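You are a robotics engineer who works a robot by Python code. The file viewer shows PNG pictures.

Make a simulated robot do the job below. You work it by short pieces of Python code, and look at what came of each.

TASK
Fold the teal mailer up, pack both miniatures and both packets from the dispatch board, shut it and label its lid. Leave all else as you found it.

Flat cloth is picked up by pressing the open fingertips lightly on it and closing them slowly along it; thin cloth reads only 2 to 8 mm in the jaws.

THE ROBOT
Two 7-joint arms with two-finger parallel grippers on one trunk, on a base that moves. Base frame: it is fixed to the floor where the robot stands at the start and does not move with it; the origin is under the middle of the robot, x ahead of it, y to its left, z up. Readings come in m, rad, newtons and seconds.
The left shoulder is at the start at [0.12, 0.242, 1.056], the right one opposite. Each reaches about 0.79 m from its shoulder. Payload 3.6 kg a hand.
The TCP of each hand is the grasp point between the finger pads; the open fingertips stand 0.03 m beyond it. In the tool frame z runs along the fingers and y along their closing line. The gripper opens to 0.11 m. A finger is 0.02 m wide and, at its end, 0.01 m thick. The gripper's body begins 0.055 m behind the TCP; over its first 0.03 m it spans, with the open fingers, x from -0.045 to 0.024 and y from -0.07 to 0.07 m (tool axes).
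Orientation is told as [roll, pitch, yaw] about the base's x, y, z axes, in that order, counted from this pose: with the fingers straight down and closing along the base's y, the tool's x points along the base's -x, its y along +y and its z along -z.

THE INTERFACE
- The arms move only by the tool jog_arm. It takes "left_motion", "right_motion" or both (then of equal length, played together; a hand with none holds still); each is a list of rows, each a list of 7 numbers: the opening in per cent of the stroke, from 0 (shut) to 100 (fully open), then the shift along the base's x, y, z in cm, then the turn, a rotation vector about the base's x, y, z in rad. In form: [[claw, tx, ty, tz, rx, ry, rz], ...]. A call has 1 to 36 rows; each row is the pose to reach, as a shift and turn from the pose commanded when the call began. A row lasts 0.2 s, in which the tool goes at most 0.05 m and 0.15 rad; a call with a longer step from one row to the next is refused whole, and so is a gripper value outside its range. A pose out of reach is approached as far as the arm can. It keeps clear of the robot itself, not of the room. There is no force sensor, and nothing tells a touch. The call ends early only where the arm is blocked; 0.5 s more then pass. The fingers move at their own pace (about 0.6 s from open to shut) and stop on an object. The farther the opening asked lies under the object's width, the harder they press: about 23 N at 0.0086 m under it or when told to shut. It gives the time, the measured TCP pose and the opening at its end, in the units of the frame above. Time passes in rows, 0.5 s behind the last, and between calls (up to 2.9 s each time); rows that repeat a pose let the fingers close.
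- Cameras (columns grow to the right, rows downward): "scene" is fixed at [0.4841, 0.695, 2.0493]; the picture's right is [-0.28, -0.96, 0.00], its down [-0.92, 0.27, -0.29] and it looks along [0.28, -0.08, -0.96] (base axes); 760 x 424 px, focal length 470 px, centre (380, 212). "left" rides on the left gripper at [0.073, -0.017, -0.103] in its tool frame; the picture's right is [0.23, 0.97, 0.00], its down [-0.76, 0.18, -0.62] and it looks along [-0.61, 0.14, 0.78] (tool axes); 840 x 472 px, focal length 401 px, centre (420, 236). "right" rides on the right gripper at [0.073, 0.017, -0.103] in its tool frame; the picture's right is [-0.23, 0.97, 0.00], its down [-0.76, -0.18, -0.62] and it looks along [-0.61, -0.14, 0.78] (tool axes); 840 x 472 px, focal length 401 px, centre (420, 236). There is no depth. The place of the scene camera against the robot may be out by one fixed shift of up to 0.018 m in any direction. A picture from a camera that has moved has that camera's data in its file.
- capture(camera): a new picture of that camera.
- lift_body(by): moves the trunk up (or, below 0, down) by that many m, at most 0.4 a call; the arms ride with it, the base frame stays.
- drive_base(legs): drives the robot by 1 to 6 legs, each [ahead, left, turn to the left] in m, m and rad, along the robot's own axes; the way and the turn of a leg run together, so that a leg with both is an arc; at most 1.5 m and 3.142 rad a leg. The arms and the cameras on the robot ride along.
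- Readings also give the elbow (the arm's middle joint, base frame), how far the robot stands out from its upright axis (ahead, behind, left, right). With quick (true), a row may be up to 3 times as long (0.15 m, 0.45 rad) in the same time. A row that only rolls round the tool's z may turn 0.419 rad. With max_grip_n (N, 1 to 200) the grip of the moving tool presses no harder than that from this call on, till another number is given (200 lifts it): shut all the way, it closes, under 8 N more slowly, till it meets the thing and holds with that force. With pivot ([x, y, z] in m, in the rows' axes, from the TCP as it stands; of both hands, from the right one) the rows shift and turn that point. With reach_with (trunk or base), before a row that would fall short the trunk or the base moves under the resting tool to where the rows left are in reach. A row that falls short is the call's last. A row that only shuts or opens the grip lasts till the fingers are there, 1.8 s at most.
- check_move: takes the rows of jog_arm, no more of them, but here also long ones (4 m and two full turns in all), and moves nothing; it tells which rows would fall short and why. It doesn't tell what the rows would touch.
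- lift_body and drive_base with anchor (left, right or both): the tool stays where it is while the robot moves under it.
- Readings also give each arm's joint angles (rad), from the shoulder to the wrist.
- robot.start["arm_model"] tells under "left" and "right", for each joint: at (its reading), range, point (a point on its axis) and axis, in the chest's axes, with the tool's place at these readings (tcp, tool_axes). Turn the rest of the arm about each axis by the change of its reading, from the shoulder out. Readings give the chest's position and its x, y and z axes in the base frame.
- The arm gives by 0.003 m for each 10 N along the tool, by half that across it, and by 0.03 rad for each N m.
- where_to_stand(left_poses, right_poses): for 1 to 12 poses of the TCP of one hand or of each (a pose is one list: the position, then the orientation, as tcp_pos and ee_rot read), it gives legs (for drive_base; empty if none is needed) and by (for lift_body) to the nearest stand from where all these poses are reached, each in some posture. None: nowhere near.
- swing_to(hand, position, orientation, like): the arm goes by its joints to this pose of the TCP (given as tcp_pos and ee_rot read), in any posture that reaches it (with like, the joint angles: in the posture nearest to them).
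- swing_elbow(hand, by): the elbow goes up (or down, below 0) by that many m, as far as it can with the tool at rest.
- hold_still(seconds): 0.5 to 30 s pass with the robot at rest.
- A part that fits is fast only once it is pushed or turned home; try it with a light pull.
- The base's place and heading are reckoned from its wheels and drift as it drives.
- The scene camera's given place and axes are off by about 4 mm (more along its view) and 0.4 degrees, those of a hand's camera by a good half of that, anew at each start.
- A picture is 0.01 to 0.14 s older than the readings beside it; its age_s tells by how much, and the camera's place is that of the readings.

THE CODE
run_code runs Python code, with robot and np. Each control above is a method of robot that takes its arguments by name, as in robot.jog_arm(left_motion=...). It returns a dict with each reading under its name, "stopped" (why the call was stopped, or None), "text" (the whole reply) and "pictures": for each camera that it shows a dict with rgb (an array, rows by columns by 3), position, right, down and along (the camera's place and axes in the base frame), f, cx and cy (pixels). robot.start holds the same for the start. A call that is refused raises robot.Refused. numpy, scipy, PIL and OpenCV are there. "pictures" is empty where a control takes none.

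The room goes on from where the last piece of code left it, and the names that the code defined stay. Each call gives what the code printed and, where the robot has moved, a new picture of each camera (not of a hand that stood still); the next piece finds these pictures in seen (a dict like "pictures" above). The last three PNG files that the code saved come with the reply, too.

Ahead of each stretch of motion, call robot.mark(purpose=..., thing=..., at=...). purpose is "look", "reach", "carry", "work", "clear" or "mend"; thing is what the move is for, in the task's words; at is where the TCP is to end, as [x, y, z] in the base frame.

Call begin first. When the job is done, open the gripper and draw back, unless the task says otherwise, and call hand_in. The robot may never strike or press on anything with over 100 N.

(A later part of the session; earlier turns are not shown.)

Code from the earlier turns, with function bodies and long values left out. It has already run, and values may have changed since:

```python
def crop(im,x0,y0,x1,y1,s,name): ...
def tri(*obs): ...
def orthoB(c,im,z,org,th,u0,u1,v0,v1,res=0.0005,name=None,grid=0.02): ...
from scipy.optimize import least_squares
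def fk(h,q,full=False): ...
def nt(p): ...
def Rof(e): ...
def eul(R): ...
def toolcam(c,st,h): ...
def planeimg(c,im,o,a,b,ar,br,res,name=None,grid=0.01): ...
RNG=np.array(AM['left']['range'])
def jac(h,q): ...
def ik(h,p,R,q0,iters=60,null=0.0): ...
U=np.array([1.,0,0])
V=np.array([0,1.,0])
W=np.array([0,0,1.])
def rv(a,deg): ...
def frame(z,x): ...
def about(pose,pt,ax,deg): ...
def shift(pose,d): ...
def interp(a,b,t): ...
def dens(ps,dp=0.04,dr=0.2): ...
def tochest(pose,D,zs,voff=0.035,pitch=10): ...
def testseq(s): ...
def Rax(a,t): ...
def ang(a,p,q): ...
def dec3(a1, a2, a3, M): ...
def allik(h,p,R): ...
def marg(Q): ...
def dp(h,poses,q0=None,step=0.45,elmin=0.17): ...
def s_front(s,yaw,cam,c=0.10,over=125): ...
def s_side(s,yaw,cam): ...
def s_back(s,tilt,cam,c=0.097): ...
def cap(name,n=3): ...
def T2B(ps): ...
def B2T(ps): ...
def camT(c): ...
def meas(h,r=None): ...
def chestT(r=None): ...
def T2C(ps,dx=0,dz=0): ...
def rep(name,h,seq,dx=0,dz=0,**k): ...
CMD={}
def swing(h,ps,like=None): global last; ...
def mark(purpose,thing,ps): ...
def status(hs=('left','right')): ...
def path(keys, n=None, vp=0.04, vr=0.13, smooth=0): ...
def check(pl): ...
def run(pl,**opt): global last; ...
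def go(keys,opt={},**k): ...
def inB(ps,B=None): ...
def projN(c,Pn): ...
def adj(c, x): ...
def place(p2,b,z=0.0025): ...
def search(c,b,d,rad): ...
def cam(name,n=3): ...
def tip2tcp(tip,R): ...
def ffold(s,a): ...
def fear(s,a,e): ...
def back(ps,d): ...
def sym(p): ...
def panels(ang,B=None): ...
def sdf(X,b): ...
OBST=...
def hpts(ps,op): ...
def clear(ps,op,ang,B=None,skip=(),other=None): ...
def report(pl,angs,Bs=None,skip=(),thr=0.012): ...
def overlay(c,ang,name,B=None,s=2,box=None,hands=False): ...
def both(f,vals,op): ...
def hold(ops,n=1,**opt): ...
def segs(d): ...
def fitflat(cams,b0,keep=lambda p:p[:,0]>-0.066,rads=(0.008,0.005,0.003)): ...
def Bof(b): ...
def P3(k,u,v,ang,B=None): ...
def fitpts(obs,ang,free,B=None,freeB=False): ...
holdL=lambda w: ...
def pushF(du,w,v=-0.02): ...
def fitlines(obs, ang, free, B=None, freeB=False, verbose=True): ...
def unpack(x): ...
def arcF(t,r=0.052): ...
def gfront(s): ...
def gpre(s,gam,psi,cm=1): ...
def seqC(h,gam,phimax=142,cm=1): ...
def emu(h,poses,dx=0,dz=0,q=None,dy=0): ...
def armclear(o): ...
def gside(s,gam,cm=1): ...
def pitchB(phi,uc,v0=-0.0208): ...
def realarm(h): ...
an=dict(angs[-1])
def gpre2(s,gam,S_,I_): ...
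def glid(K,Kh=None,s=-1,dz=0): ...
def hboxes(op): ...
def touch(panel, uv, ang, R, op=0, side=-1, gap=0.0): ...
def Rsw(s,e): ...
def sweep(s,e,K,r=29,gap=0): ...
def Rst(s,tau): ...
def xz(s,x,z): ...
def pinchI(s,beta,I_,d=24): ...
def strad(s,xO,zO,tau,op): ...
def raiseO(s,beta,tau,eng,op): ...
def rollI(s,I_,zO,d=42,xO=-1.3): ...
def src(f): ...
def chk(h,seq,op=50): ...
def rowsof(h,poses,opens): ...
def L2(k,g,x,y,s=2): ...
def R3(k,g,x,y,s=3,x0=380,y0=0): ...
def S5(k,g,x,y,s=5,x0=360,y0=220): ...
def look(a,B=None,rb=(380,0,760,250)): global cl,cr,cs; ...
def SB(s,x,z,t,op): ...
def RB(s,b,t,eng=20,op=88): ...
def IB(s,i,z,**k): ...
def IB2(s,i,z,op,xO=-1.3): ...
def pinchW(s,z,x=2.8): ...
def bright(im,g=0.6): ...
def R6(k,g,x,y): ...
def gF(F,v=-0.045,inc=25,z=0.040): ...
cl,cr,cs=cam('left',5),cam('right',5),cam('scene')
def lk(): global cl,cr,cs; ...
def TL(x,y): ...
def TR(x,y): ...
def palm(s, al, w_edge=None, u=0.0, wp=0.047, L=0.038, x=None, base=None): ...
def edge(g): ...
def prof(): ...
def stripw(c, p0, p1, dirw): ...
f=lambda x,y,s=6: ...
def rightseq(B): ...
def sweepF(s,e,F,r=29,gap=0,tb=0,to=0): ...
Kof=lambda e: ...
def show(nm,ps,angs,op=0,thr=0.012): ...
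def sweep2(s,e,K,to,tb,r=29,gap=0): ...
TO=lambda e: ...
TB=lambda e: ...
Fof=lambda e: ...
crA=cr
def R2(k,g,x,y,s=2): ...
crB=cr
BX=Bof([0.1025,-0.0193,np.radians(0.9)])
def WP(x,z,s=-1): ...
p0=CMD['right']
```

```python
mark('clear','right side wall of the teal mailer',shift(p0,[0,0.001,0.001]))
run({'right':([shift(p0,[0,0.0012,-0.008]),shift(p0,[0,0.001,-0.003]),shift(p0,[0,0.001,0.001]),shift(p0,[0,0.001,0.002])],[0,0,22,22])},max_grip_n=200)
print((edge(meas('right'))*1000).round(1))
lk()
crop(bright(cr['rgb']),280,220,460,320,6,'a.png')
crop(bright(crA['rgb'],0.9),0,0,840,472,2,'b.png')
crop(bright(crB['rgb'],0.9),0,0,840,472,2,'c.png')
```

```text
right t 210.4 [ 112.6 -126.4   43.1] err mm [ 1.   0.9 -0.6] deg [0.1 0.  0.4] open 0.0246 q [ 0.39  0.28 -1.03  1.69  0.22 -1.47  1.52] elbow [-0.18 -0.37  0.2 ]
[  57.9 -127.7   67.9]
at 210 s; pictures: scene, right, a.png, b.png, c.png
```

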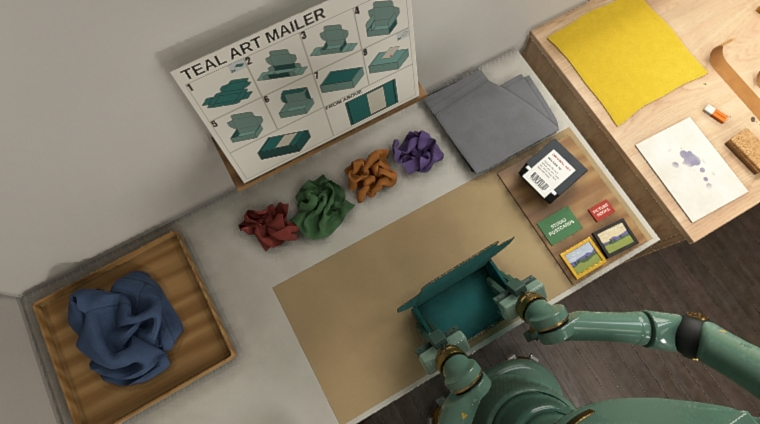

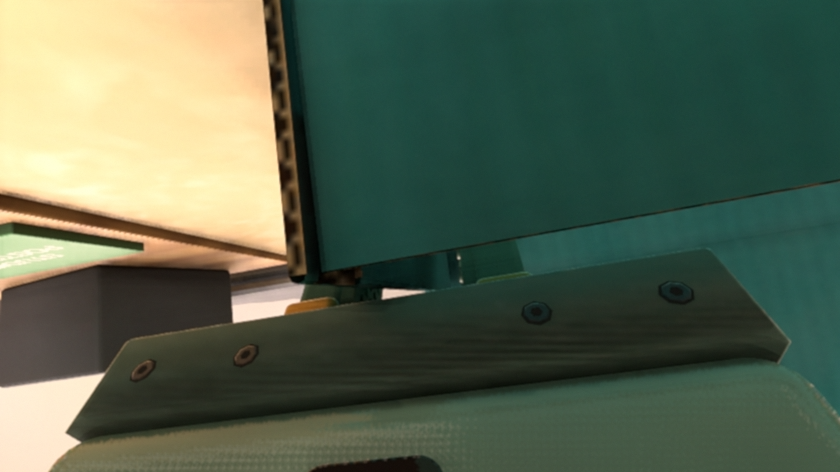

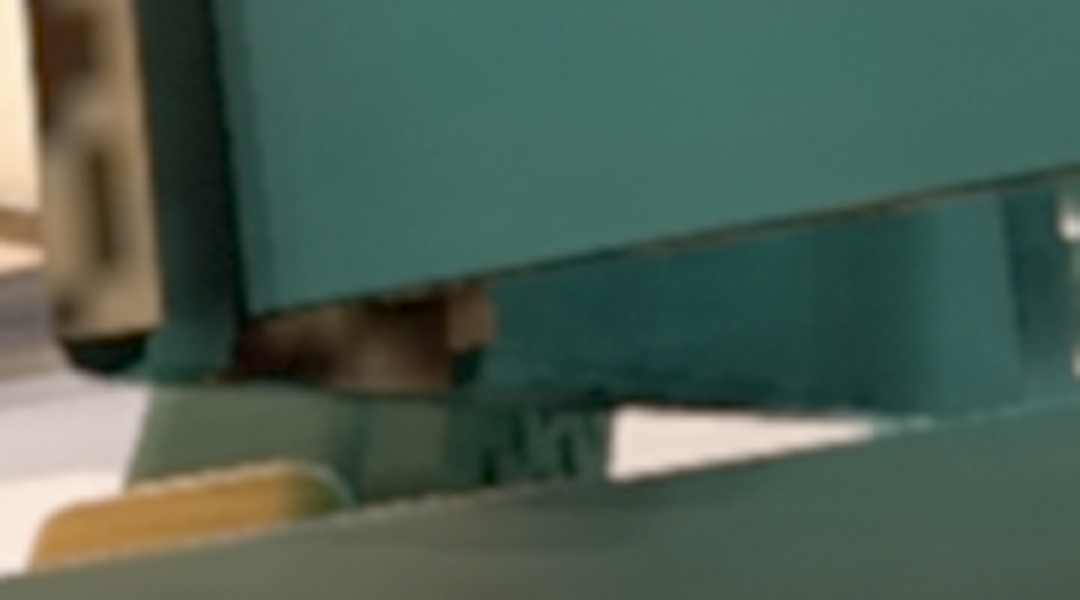

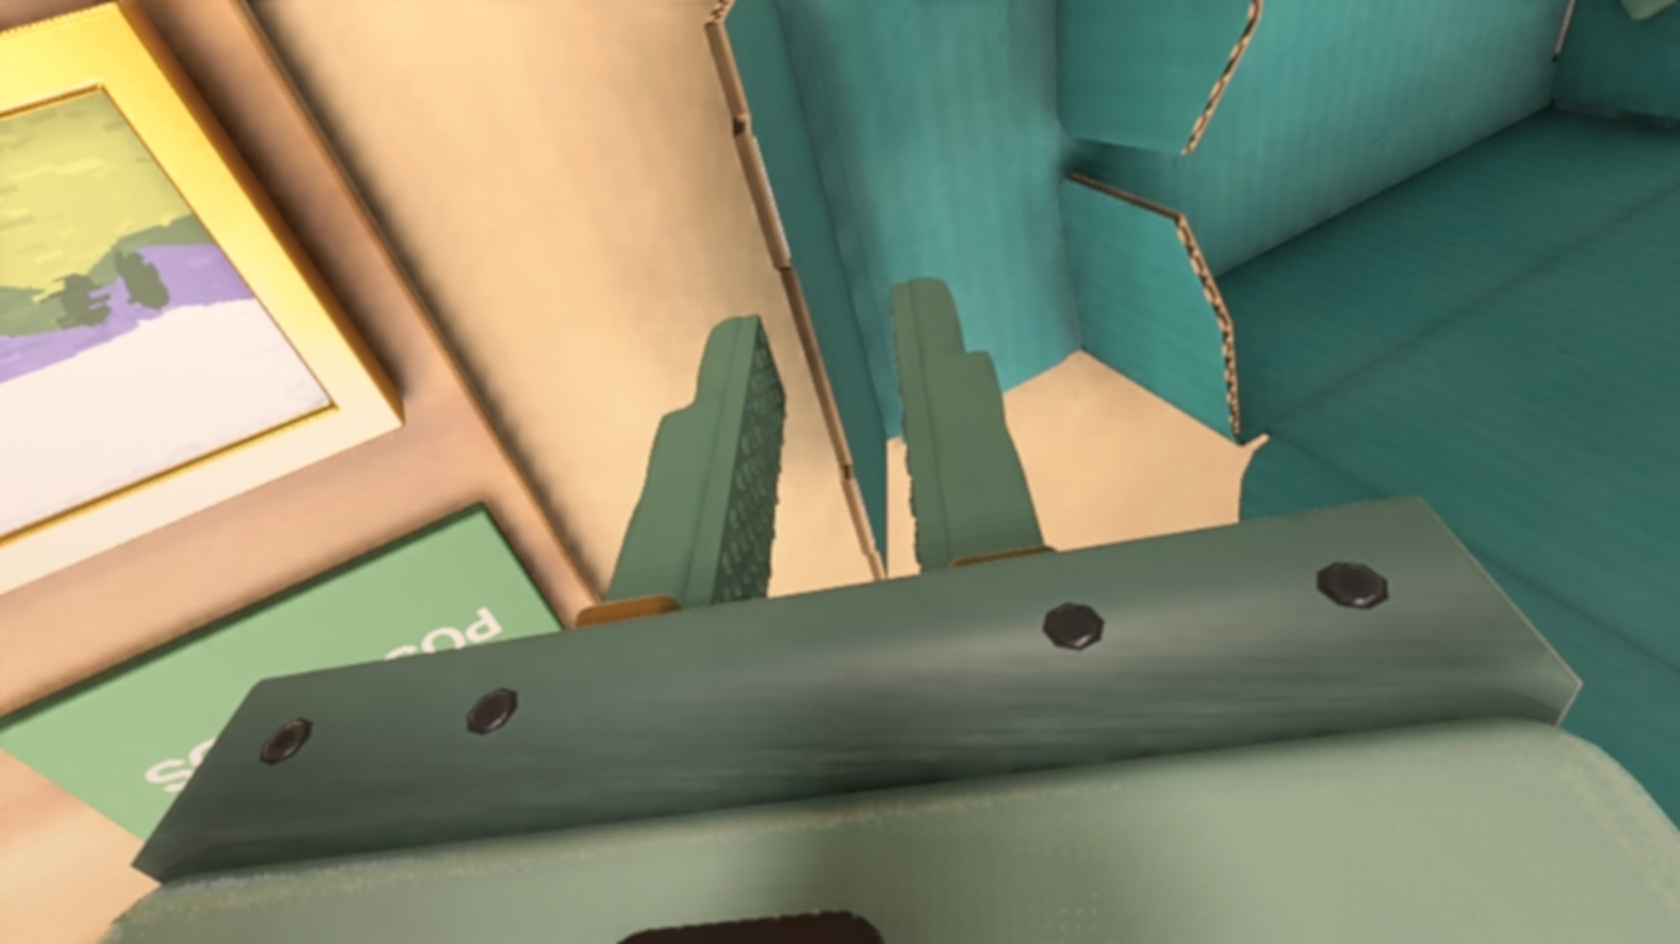

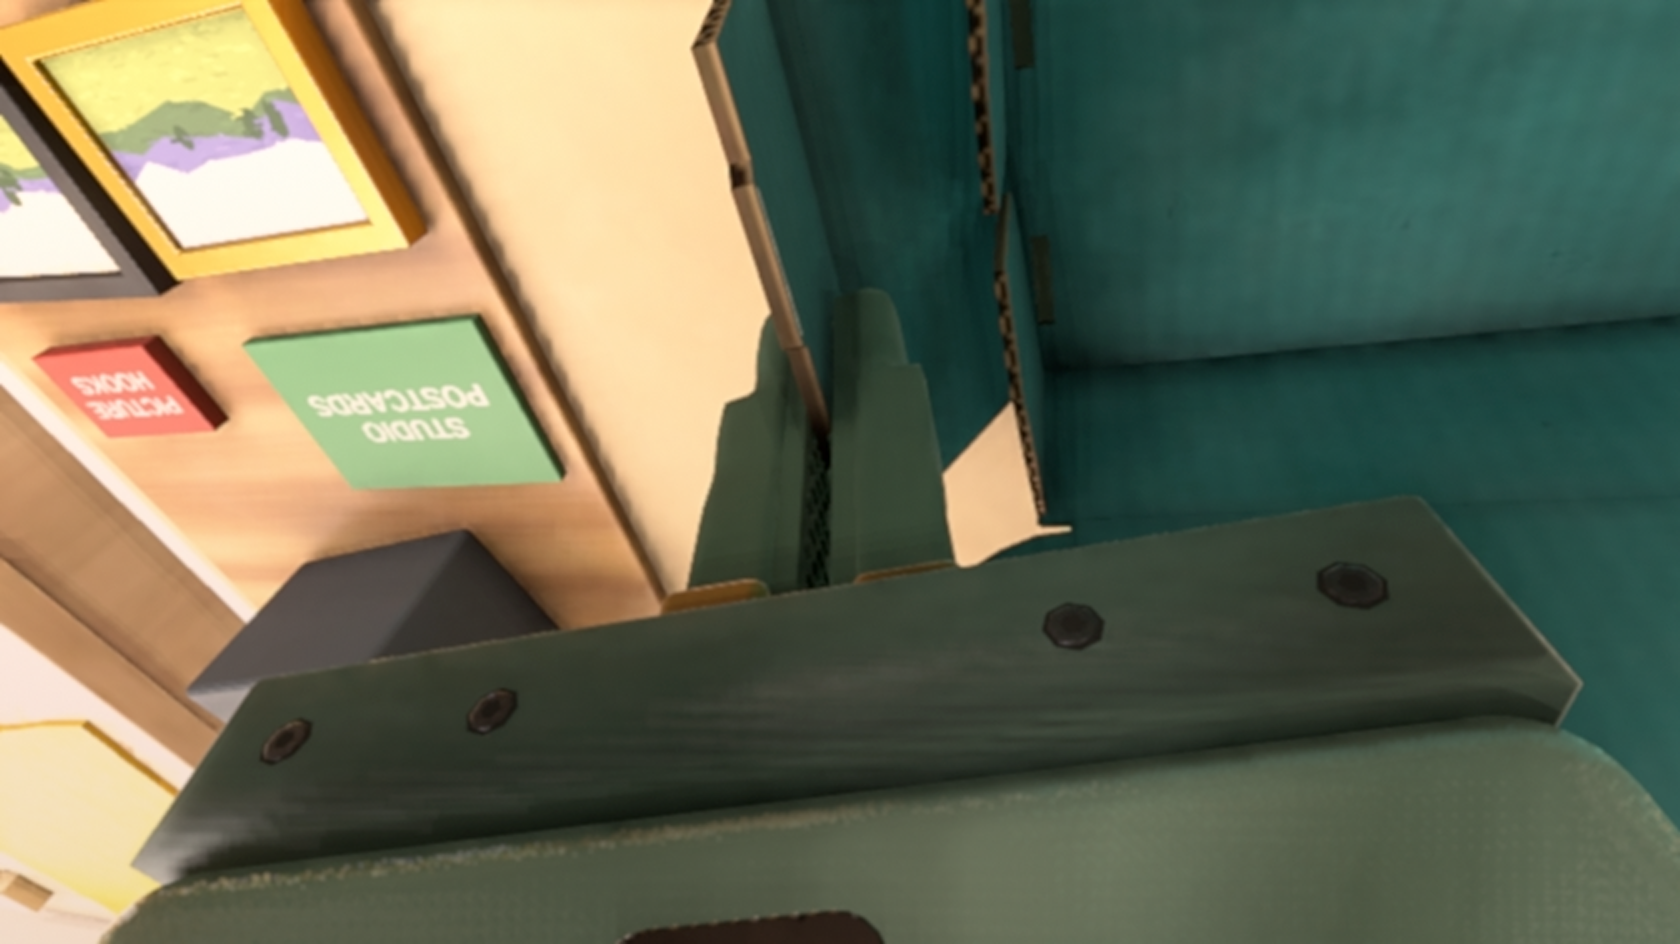

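```python
an.update(Sr=82,Ir=100,Or=88)
cs=cam('scene',8)
planeimg(cs,cs['rgb'],[0,0,0.022],-V,U,(0.27,0.56),(-0.01,0.40),0.0003,'a.png',grid=0.02)
crop(cs['rgb'],165,0,430,190,6,'b.png')
planeimg(crB,crB['rgb'],[0,0,0.022],-V,U,(0.27,0.56),(-0.01,0.26),0.0003,'c.png',grid=0.02)
print(OBST)
```

```text
{'table': array([[ 0.   ,  0.66 ],
       [-0.57 ,  1.2  ],
       [-0.025,  0.   ]]), 'board': array([[ 0.015,  0.37 ],
       [-0.54 , -0.297],
       [ 0.   ,  0.028]]), 'disp': array([[ 0.22 ,  0.37 ],
       [-0.52 , -0.335],
       [ 0.   ,  0.1  ]]), 'blue': array([[-1.  ,  0.  ],
       [ 0.38,  1.  ],
       [-0.03,  0.  ]]), 'racks': array([[-0.6  , -0.05 ],
       [ 0.405,  0.6  ],
       [ 0.   ,  0.11 ]])}
at 210 s; pictures: a.png, b.png, c.png
```

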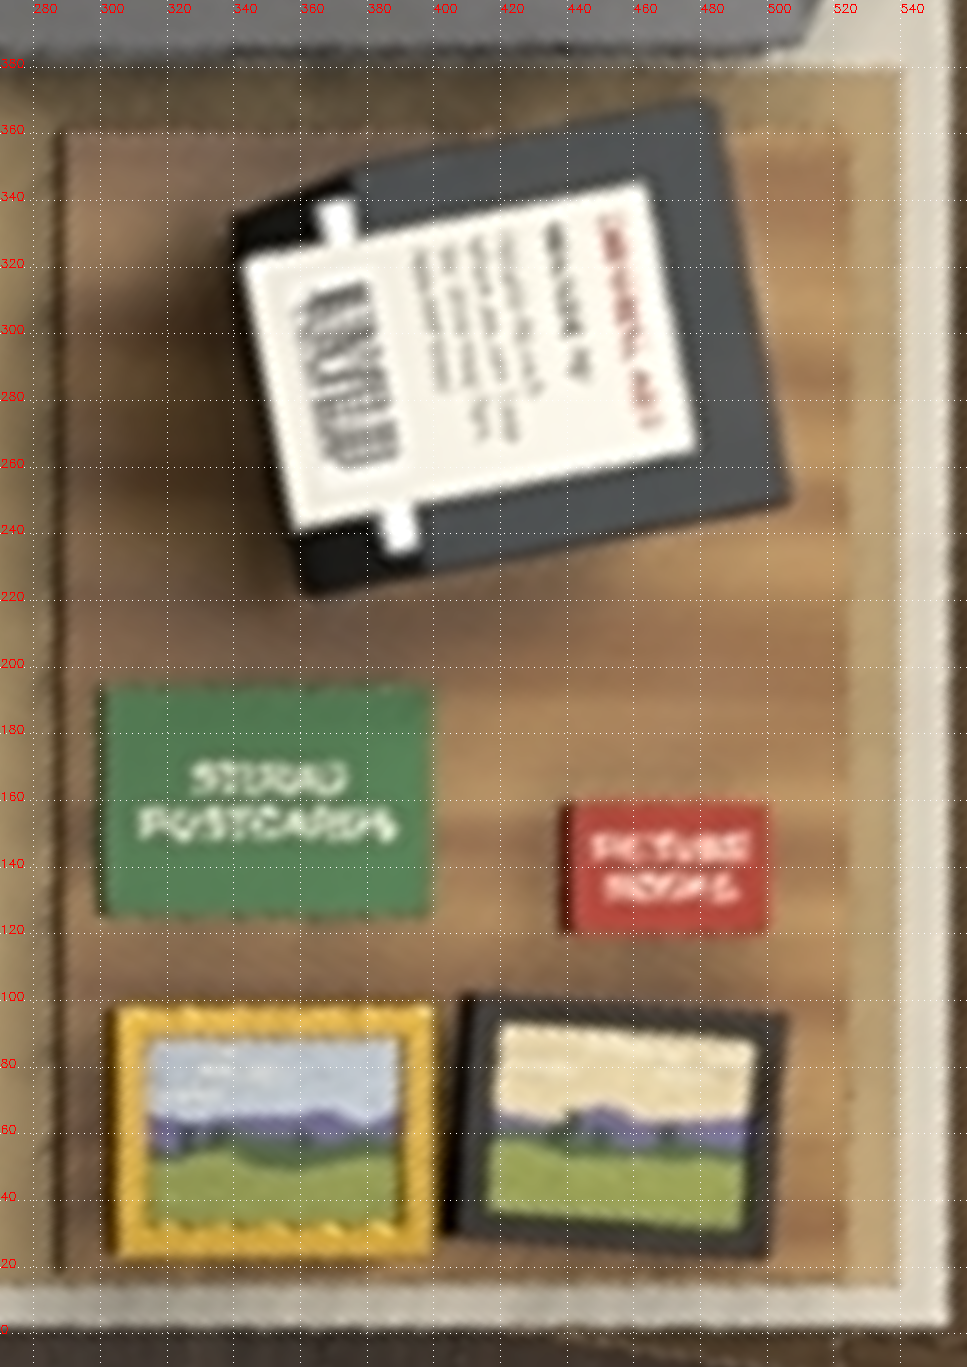

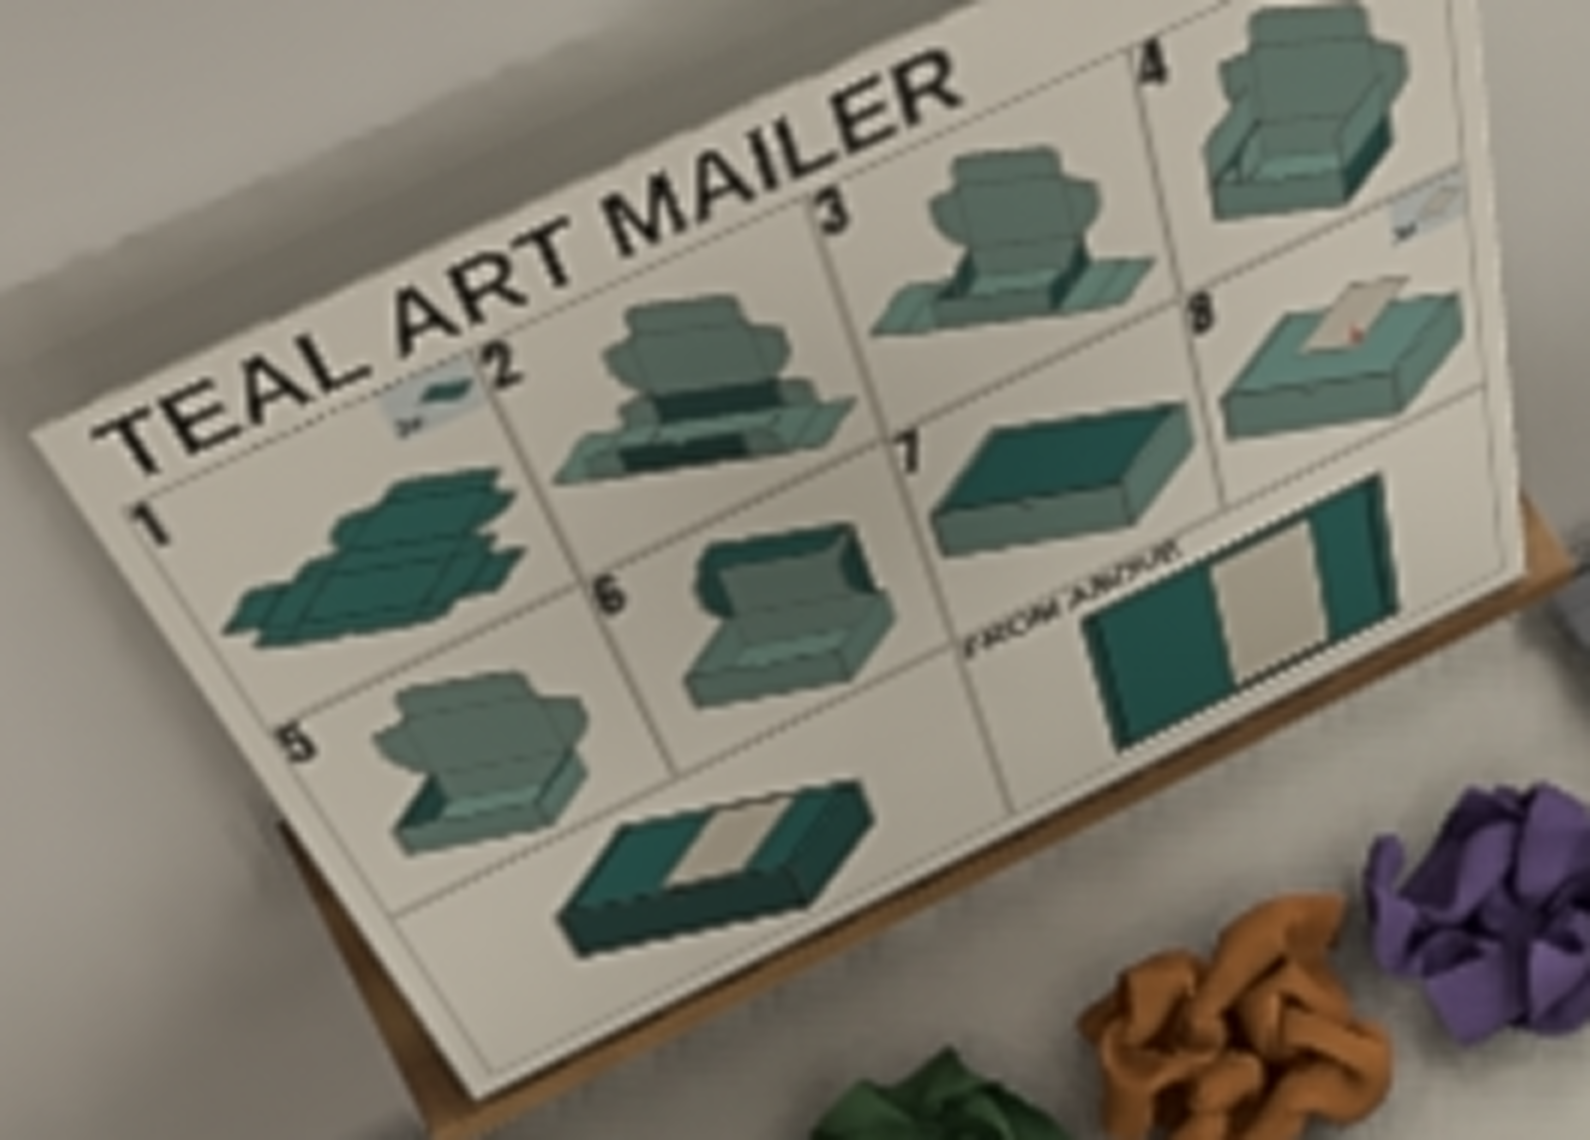

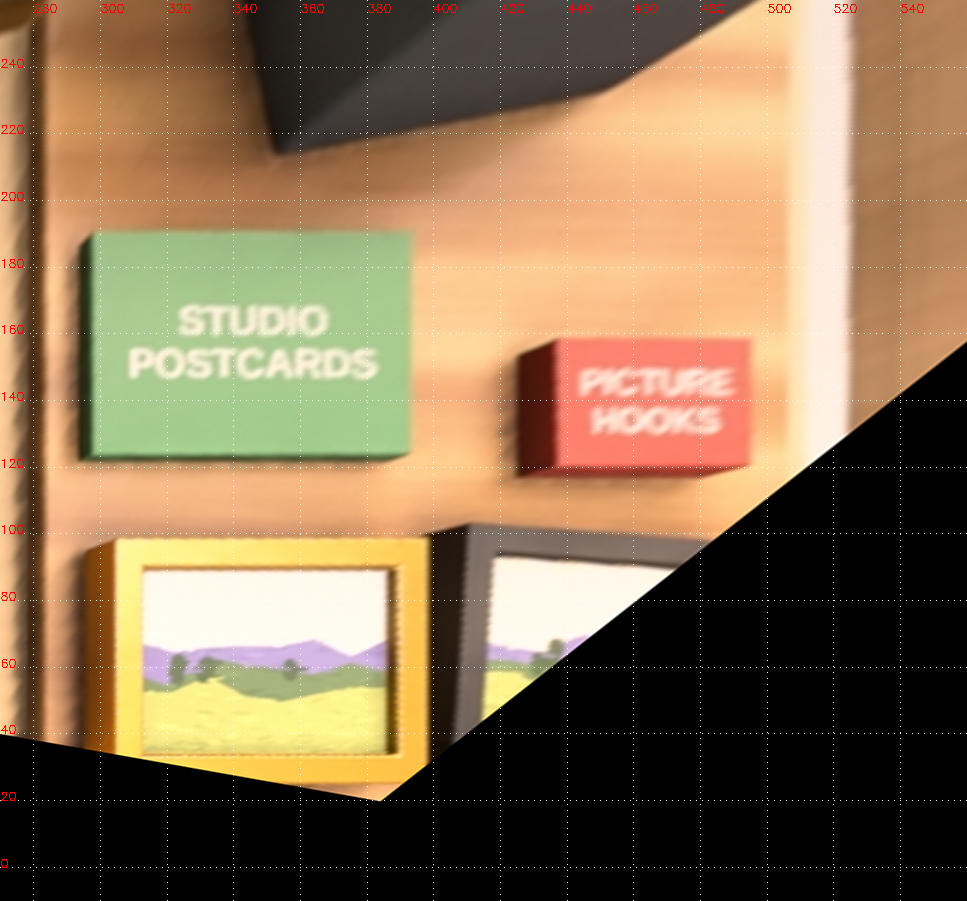

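```python
crC=cr
print('gold FL',tri((crA,403/2,426/2),(crB,410/2,245/2)))
print('green NL',tri((crA,483/2,505/2),(crB,477/2,318/2)))
crop(bright(crC['rgb'],1.2),0,190,300,400,5,'a.png')
crop(bright(crB['rgb'],1.2),0,100,320,360,5,'b.png')
crop(cs['rgb'],500,120,660,290,8,'c.png')
print(crA['position'],crB['position'],crC['position'])
```

```text
gold FL (array([ 0.099, -0.307,  0.019]), [0.0002, 0.0002])
green NL (array([ 0.128, -0.304,  0.012]), [0.0004, 0.0004])
[ 0.028 -0.273  0.182] [ 0.029 -0.12   0.214] [-0.015 -0.111  0.071]
at 210 s; pictures: a.png, b.png, c.png
```

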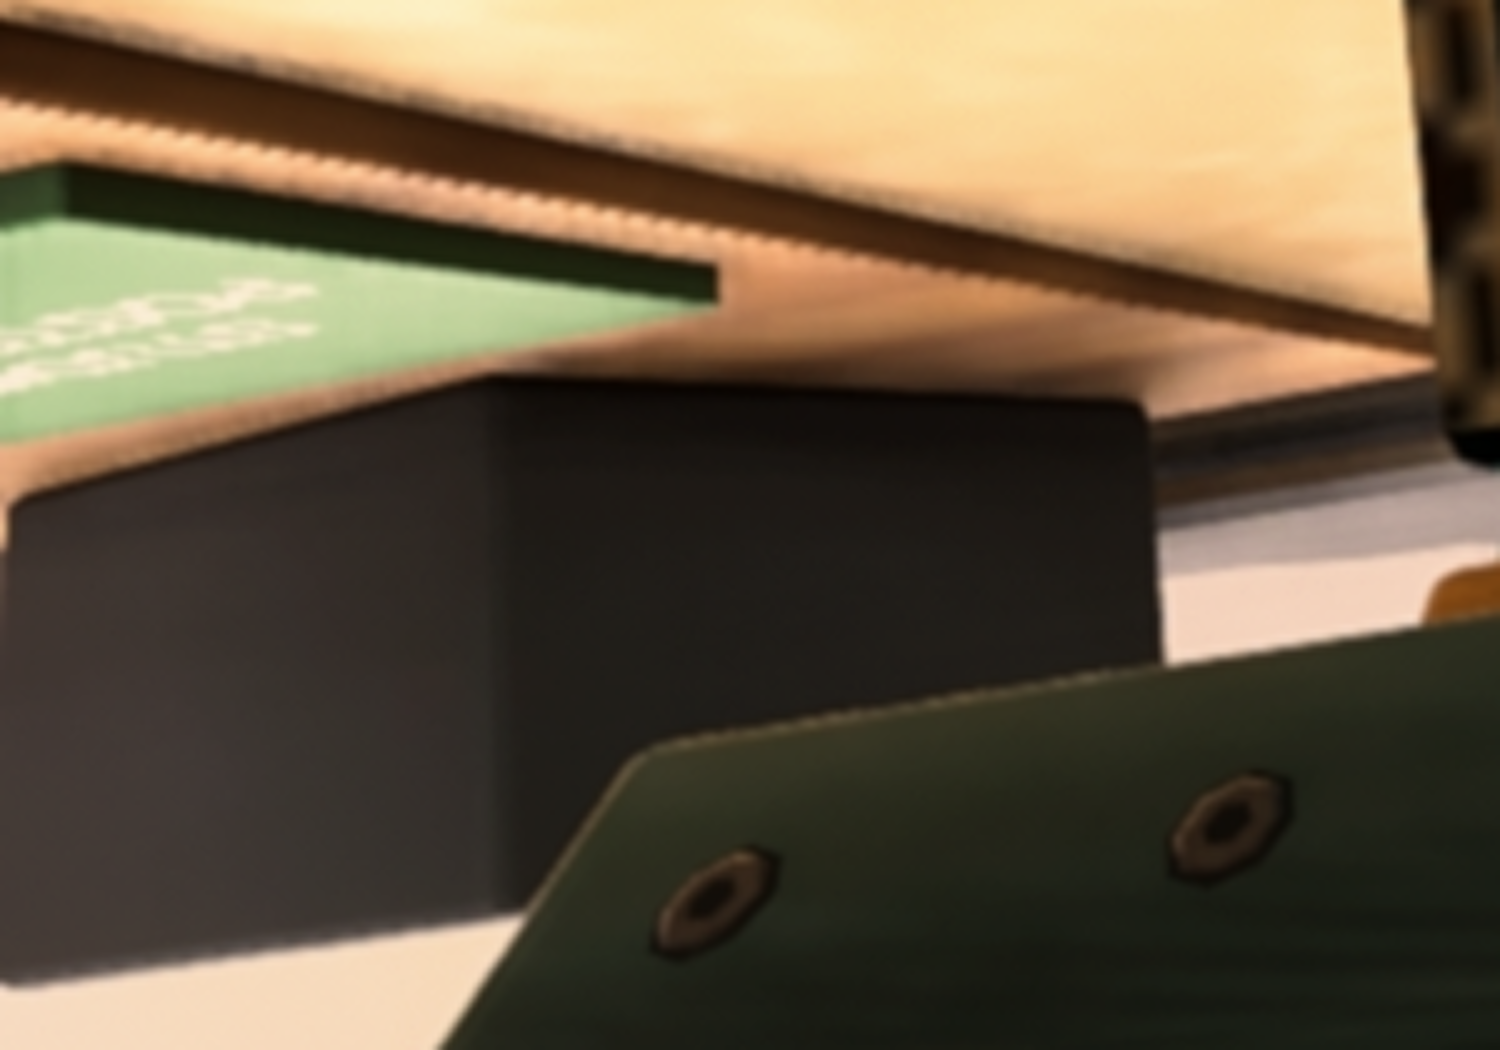

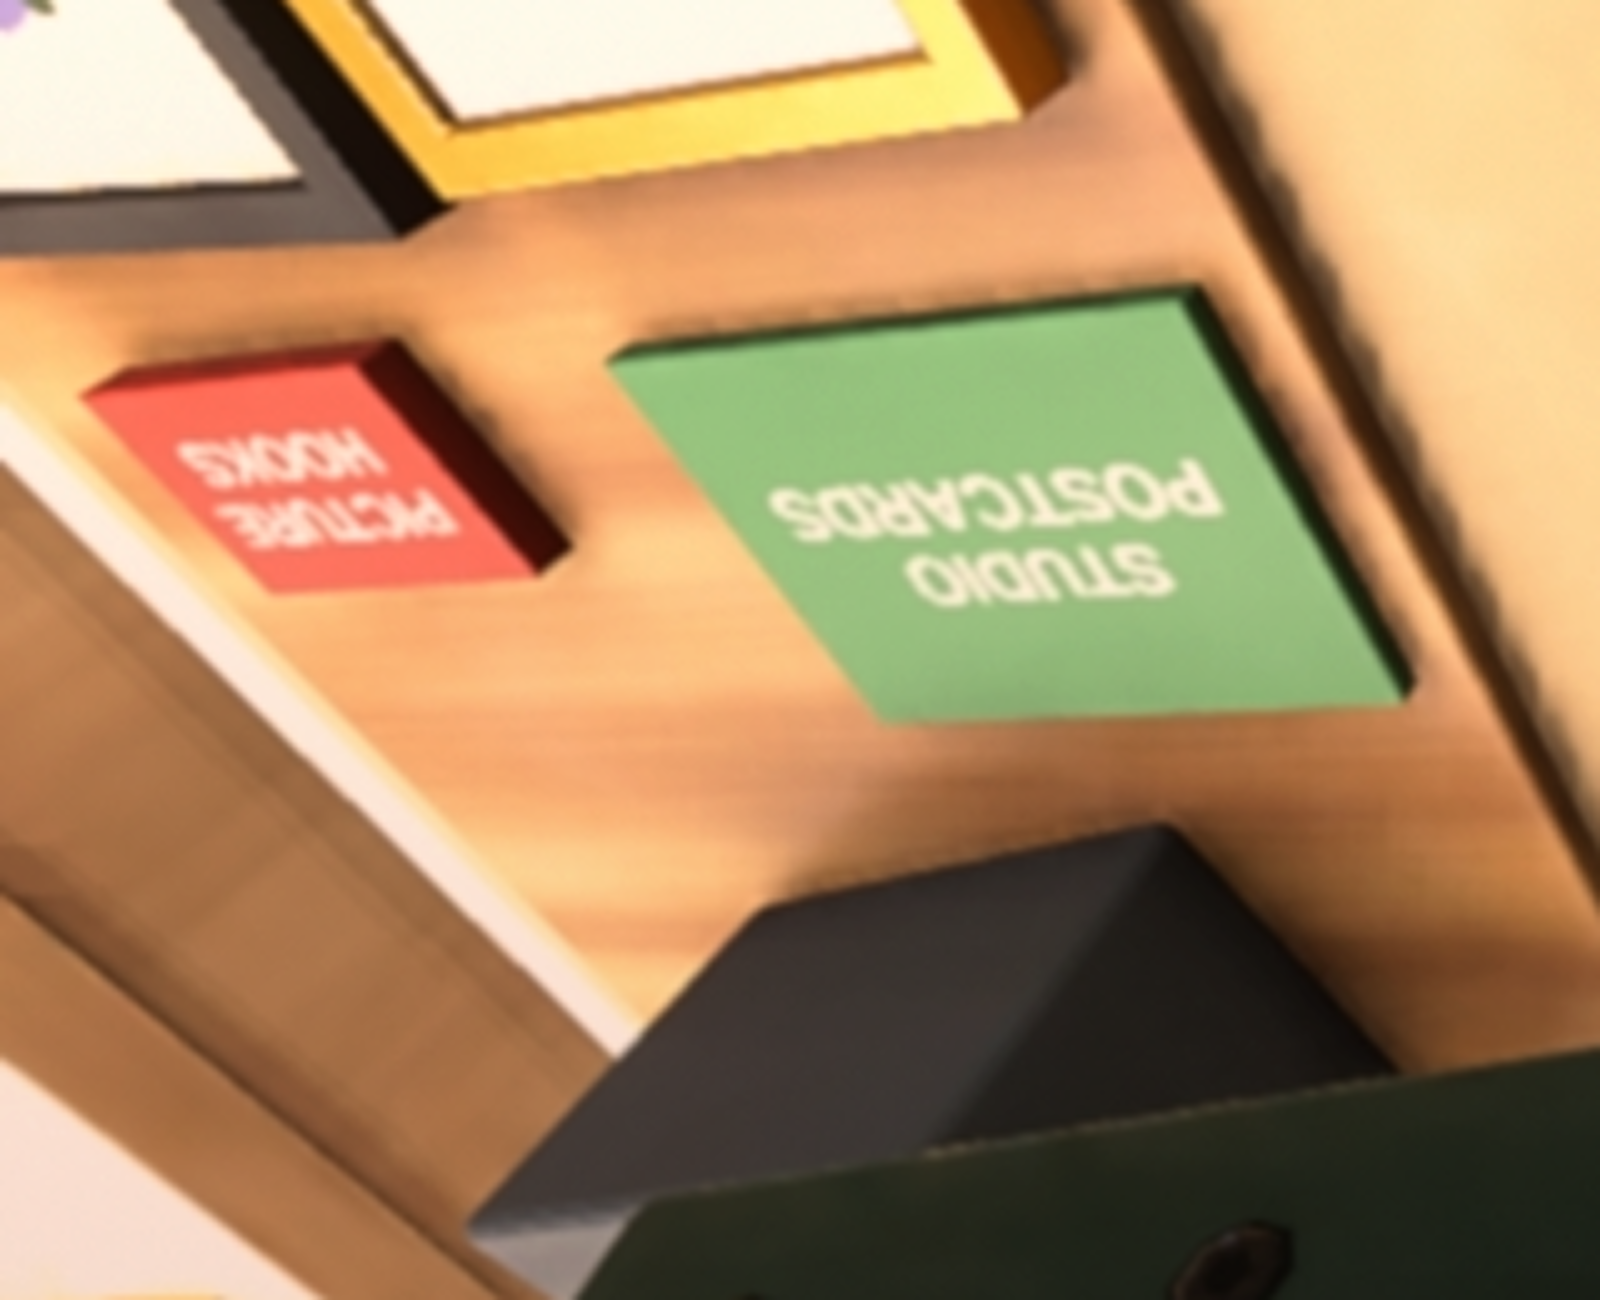

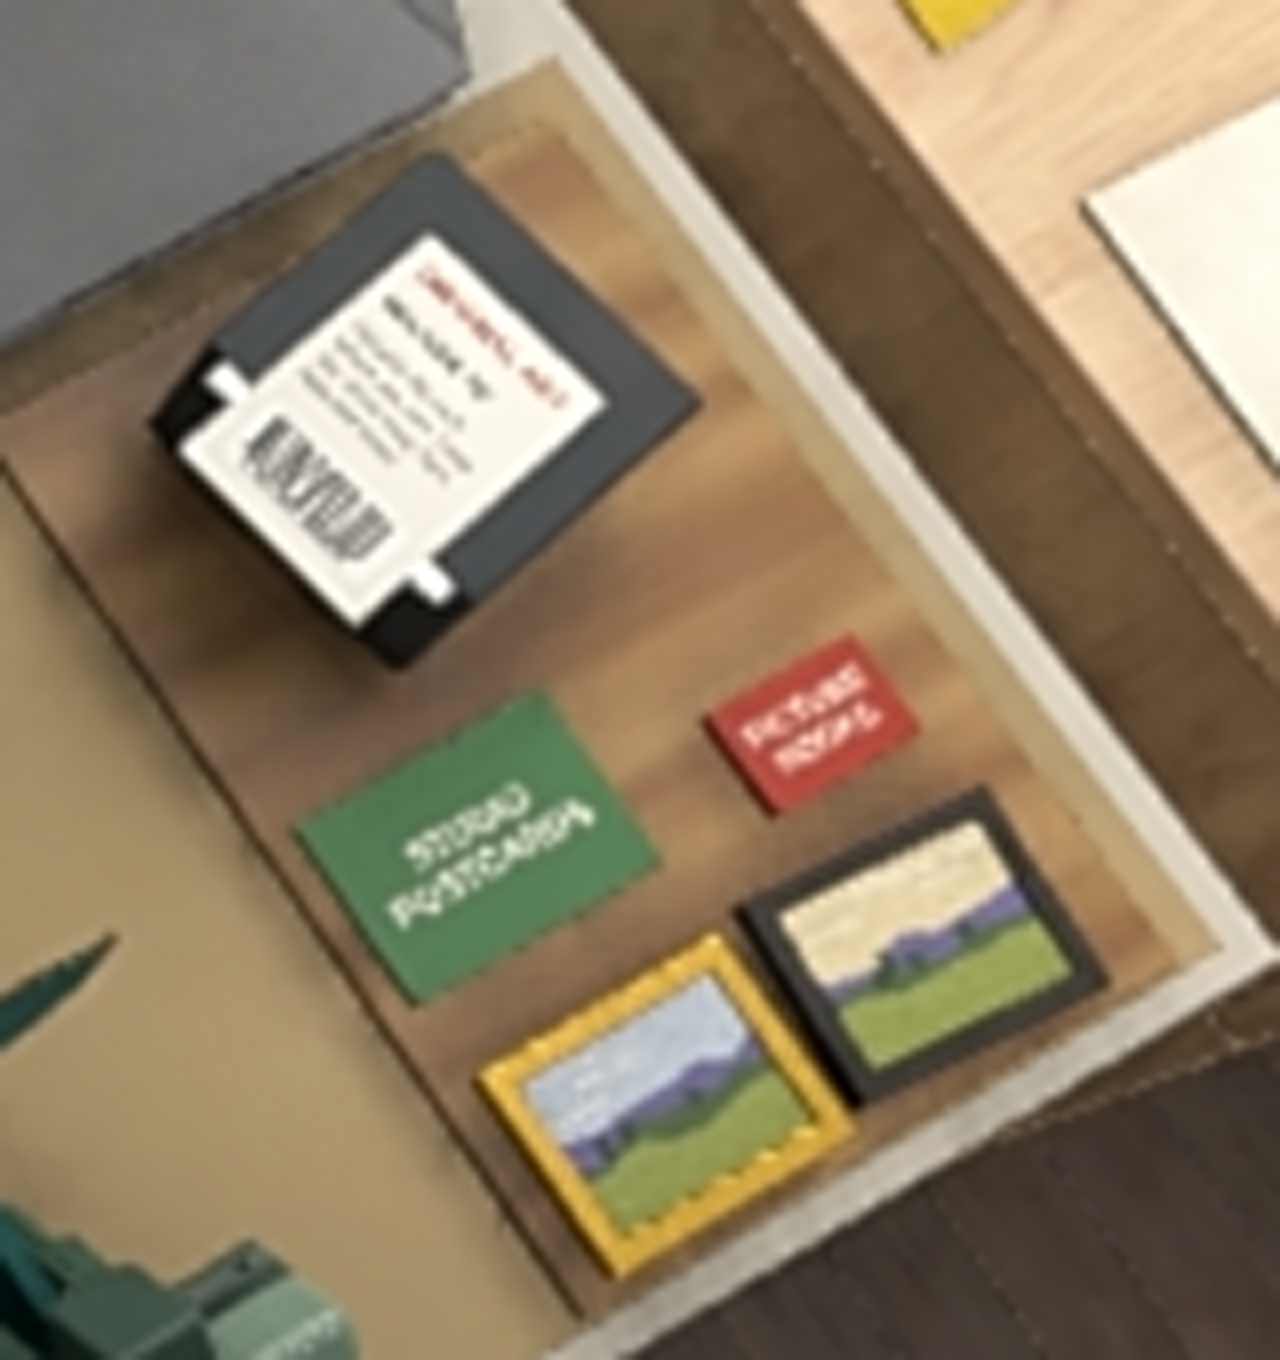

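```python
pC=lambda x,y:(crC,x/5,190+y/5); pB=lambda x,y:(crB,x/5,100+y/5); pS=lambda x,y:(cs,500+x/8,120+y/8); pA=lambda x,y:(crA,x/2,y/2)
def fitcub(obs,x0,wb=None):
    # obs: ((su,sv,top),(cam,px,py)); x=(u,v,yaw,hu,hv,w0,w1)
    def pt(x,k):
        c,s=np.cos(x[2]),np.sin(x[2]);a,b=k[0]*x[3],k[1]*x[4]
        return np.array([x[0]+c*a-s*b,x[1]+s*a+c*b,x[6] if k[2] else (x[5] if wb is None else wb)])
    def res(x):
        r=[]
        for k,(c,px,py) in obs: r+=list((projN(c,pt(x,k)[None])[0][0]-[px,py])*(1.5 if c is cs else 1))
        return np.r_[r,(x-x0)*1]
    so=least_squares(res,np.array(x0,float));x=so.x
    print('c',(x[:2]*1000).round(1),'yaw',round(np.degrees(x[2]),1),'size',(x[3:5]*2000).round(1),'w',(x[5:]*1000).round(1),'res',so.fun[:-7].round(1));return x
gr=fitcub([((-1,1,1),pC(68,213)),((-1,1,0),pC(68,161)),((1,1,1),pC(719,303)),((1,1,0),pC(717,267)),
 ((-1,1,1),pB(1182,298)),((-1,1,0),pB(1198,284)),((1,1,1),pB(1405,703)),((1,-1,1),pB(884,724)),((-1,-1,1),pB(607,361)),((-1,1,1),pA(480,511)),
 ((1,1,1),pS(297,826)),((1,-1,1),pS(543,686)),((-1,-1,1),pS(663,862)),((-1,1,1),pS(420,1004))],[0.16,-0.35,0,0.035,0.05,0.006,0.012])
go_=fitcub([((1,1,1),pB(1024,117)),((1,1,0),pB(1070,78)),((1,-1,1),pB(445,203)),((1,1,1),pA(403,426)),
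 ((1,1,1),pS(480,1073)),((1,-1,1),pS(718,932)),((-1,-1,1),pS(856,1134)),((-1,1,1),pS(621,1279))],[0.06,-0.35,0,0.037,0.048,0.006,0.02])
rd=fitcub([((-1,1,1),pB(355,364)),((-1,1,0),pB(396,337)),((1,1,1),pB(538,576)),((1,1,0),pB(574,546)),((1,-1,1),pB(270,594)),((-1,-1,1),pB(82,396)),
 ((1,1,1),pS(710,712)),((1,-1,1),pS(851,631)),((-1,-1,1),pS(922,731)),((-1,1,1),pS(781,814))],[0.14,-0.47,0,0.02,0.03,0.006,0.02])
dk=fitcub([((1,1,1),pB(402,239)),((1,1,0),pB(456,205)),
 ((1,1,1),pS(748,902)),((1,-1,1),pS(986,782)),((-1,-1,1),pS(1112,985)),((-1,1,1),pS(870,1105))],[0.06,-0.46,0,0.037,0.048,0.006,0.02])
dsp=fitcub([((-1,1,0),pC(492,372)),((1,1,0),pC(1148,402)),((-1,-1,0),pC(8,503)),((-1,1,0),pB(1172,820)),((-1,-1,0),pB(758,908)),((-1,-1,1),pB(462,1228)),
 ((-1,1,0),pS(400,672)),((1,1,0),pS(148,425)),((1,-1,1),pS(436,148)),((-1,-1,1),pS(706,402))],[0.29,-0.41,0.17,0.06,0.055,0.006,0.075])
```

```text
c [ 162.7 -355.4] yaw -0.2 size [69.2 99.8] w [ 7.6 12.4] res [-0.4  0.9 -0.2  0.7  0.1  0.6  0.2  0.1  0.7  0.1  1.3 -0.8  0.4 -1.1  0.2 -1.6  0.  -0.7 -0.7  0.5 -1.1 -1.1 -0.8 -1.2  0.  -1.3 -1.3 -0.8]
c [  61.  -353.8] yaw 0.2 size [76.4 93.9] w [ 9.8 20.1] res [-0.5 -0.2  0.1  0.1  0.1 -0.7  0.3  0.1 -0.3 -0.5 -0.7 -0.4  0.7 -0.3  0.1 -0.3]
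c [ 141.4 -473.1] yaw -0.2 size [38.7 58.7] w [10.1 17.9] res [-0.3  0.1  0.1 -0.  -0.3 -0.2 -0.2 -0.1  0.4 -0.4 -0.7 -0.4 -1.  -0.1 -0.6 -0.3 -0.5 -0.8 -1.  -0.8]
c [  62.7 -459.4] yaw -4.7 size [75.6 93.5] w [ 8.7 18.3] res [-0.4 -0.3 -0.1 -0.2 -1.4 -1.1 -0.4 -0.1  0.4  0.1 -0.4 -0.1]
c [ 291. -408.] yaw 11.0 size [115.8 108.6] w [ 9.1 81.6] res [-0.7  1.5 -0.6  0.5  0.3  0.5  0.5 -1.1  0.9 -1.3  0.  -0.6 -1.8 -0.1 -0.9 -0.   0.7 -1.  -0.5 -1.6]
at 210 s; pictures: none, as the robot has not moved
```

```python
print(RNG.T.round(2))
def Rv(yaw): return rv(W,yaw)@frame(-W,-U)   # yaw 0: camera toward the robot
def G(u,v,tipw,yaw): return tip2tcp([u,v,tipw],Rv(yaw))
OBST['board']=np.array([[0.015,0.37],[-0.54,-0.29],[0,0.021]]);OBST['disp']=np.array([[0.222,0.36],[-0.475,-0.31],[0,0.085]])
byaw=np.degrees(np.arctan2(BX[1][1,0],BX[1][0,0]))
def PB(u,v,tipw): return inB(G(u,v,tipw,0))
for yaw in (90,-90):
    seq=[CMD['right'],back(CMD['right'],0.08),G(0.061,-0.354,0.07,yaw),G(0.061,-0.354,0.01,yaw),G(0.061,-0.354,0.09,yaw),PB(0.005,-0.1,0.09),PB(0.005,0.045,0.085),PB(0.005,0.045,0.004),PB(0.005,0.045,0.085),PB(0.005,-0.12,0.085),G(0.063,-0.459,0.07,yaw-4.7),G(0.063,-0.459,0.01,yaw-4.7)]
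    o=emu('right',seq);Q=np.array([x[0] for x in o]);print(yaw,'err',max(x[1] for x in o),'marg',marg(Q).min(),Q.min(0).round(2),Q.max(0).round(2))
```

```text
[[-1.15 -0.4  -2.57  0.03 -2.86 -2.86 -3.  ]
 [ 2.97  2.57  2.57  2.51  2.86  2.86  3.  ]]
90 err 5.81265009135982e-16 marg 0.14349826441011077 [ 0.26 -0.26 -1.43  0.75  0.22 -1.95 -0.56] [ 1.1   1.16 -0.95  2.11  1.66 -1.4   1.79]
-90 err 0.005765204592961169 marg 0.0 [ 0.08 -0.4  -1.03  0.75  0.22 -2.73  1.36] [ 0.75  0.8   0.46  2.06  1.56 -1.48  2.69]
at 210 s; pictures: none, as the robot has not moved
```

```python
def Rside(s,tilt=45,yaw=0):
    t=np.radians(tilt);return rv(W,yaw)@frame([0,-s*np.cos(t),-np.sin(t)],[0,s*np.sin(t),-np.cos(t)])
r0,l0=CMD['right'],CMD['left']
gpre=G(go_[0],go_[1],0.062,90.2)
lw=inB(tip2tcp([0.066+0.04,0.142,0.150],Rside(1)))
l1=back(l0,0.078);r1=back(r0,0.078)
l2=(np.array([0.07,0.18,0.135]),interp(l0,lw,0.35)[1]);l3=(np.array([0.15,0.225,0.165]),interp(l0,lw,0.8)[1])
l4=(np.array([0.205,0.195,0.172]),lw[1])
r2=(np.array([0.05,-0.20,0.118]),interp(r0,gpre,0.33)[1]);r3=(np.array([0.058,-0.29,0.11]),interp(r0,gpre,0.7)[1]);r4=(np.array([0.061,-0.34,0.10]),interp(r0,gpre,0.94)[1])
pl=path({'left':[(l0,22),(l1,22),(l2,10),(l3,0),(l4,0),(lw,0)],'right':[(back(r0,0.012),22),(r1,22),(r2,50),(r3,86),(r4,86),(gpre,86)]},vp=0.035,vr=0.13)
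report(pl,an,thr=0.02)
for h in pl:
    o=emu(h,pl[h][0]);Q=np.array([x[0] for x in o]);print(h,'err',max(x[1] for x in o),'marg',marg(Q).min(),Q[-1].round(2),armclear(o))
check(pl)
for i in range(len(pl['left'][0])):
    c=clear(pl['left'][0][i],pl['left'][1][i],an);print(i,{k:(round(float(v[0])*1000,1),v[1]) for k,v in c.items() if v[0]<0.012})
```

```text
left 19 {'base': (11.0, 'tip-', 0), 'F': (10.1, 'body', 0), 'EFl': (4.3, 'body', 0), 'EKl': (8.2, 'tip+', 0), 'Ol': (0.8, 'body', 0), 'Sl': (-0.3, 'body', 0), 'Il': (0.9, 'body', 0), 'table': (13.2, 'tip+', 0), 'Dl': (16.6, 'fin-', 18)}
right 19 {'F': (16.0, 'body', 0), 'EFr': (9.1, 'tip-', 1), 'EKr': (9.1, 'tip-', 0), 'Or': (4.2, 'tip-', 1), 'Sr': (5.2, 'tip-', 1), 'Ir': (9.6, 'tip+', 3)}
left err 5.768317775518236e-16 marg 0.2885822359777035 [ 0.98  0.67 -0.97  1.15  2.27 -1.52 -0.92] {'racks': (0.08, 6), 'blue': (0.168, 4), 'disp': (0.442, 0), 'board': (0.376, 0), 'table': (0.149, 0)}
right err 4.563229928428871e-16 marg 0.3351630007922517 [ 0.69  0.92 -1.02  1.85  1.57 -1.79 -0.22] {'racks': (0.505, 0), 'blue': (0.509, 0), 'disp': (0.218, 33), 'board': (0.17, 0), 'table': (0.158, 0)}
every row is in reach
0 {'base': (11.0, 'tip-'), 'F': (10.1, 'body'), 'EFl': (4.3, 'body'), 'EKl': (8.2, 'tip+'), 'Ol': (0.8, 'body'), 'Sl': (-0.3, 'body'), 'Il': (0.9, 'body')}
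1 {'EFl': (9.6, 'fin+'), 'EKl': (9.8, 'tip+'), 'Ol': (5.9, 'fin+'), 'Sl': (6.9, 'fin+'), 'Il': (9.0, 'tip-')}
2 {'EFl': (9.7, 'tip+'), 'Ol': (5.9, 'tip+'), 'Sl': (6.9, 'tip+'), 'Il': (9.5, 'tip-')}
3 {'Ol': (10.7, 'tip-'), 'Sl': (8.4, 'tip-'), 'Il': (9.5, 'tip-')}
4 {}
5 {}
6 {}
7 {}
8 {}
9 {}
10 {}
11 {}
12 {}
13 {}
14 {}
15 {}
16 {}
17 {}
18 {}
at 210 s; pictures: scene
```

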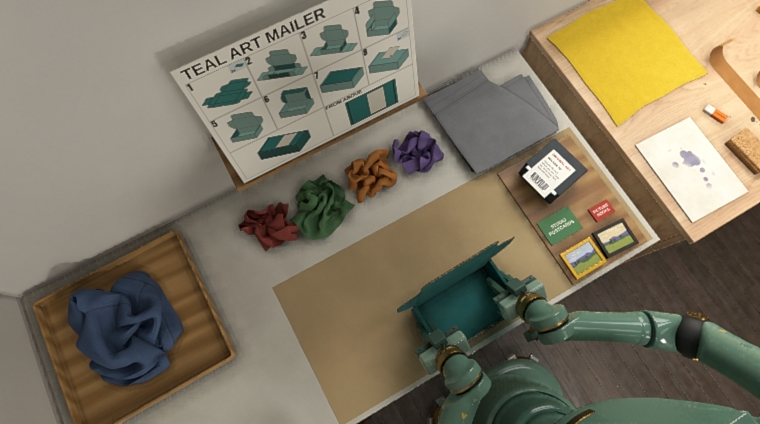

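```python
mark('clear','left side wall of the teal mailer',l0)
hold({'left':22},1,max_grip_n=200)
mark('reach','gold-framed miniature',gpre)
run(pl)
lk()
planeimg(cr,cr['rgb'],[0,0,0.020],-V,U,(0.27,0.52),(-0.01,0.22),0.00025,'a.png',grid=0.01)
```

```text
left t 211.0 [102.2  89.8  44.3] err mm [0.7 0.3 2.1] deg [-0.   0.   0.2] open 0.024 q [ 0.24  0.49 -0.85  1.85  0.24 -1.38  1.42] elbow [-0.22  0.3   0.2 ]
left t 215.3 [206.5 145.4 171.1] err mm [ 0.6 -0.1 -0.1] deg [-0.1  0.   0.4] open 0.0 q [ 1.02  0.7  -1.04  1.15  2.31 -1.47 -0.94] elbow [-0.07  0.36  0.35]
right t 215.3 [  61.8 -353.8   90.8] err mm [ 0.9  0.  -1.2] deg [ 0.3 -0.2  0.2] open 0.0945 q [ 0.7   0.92 -1.03  1.85  1.57 -1.78 -0.23] elbow [-0.15 -0.54  0.33]
at 215 s; pictures: scene, right, left, a.png
```

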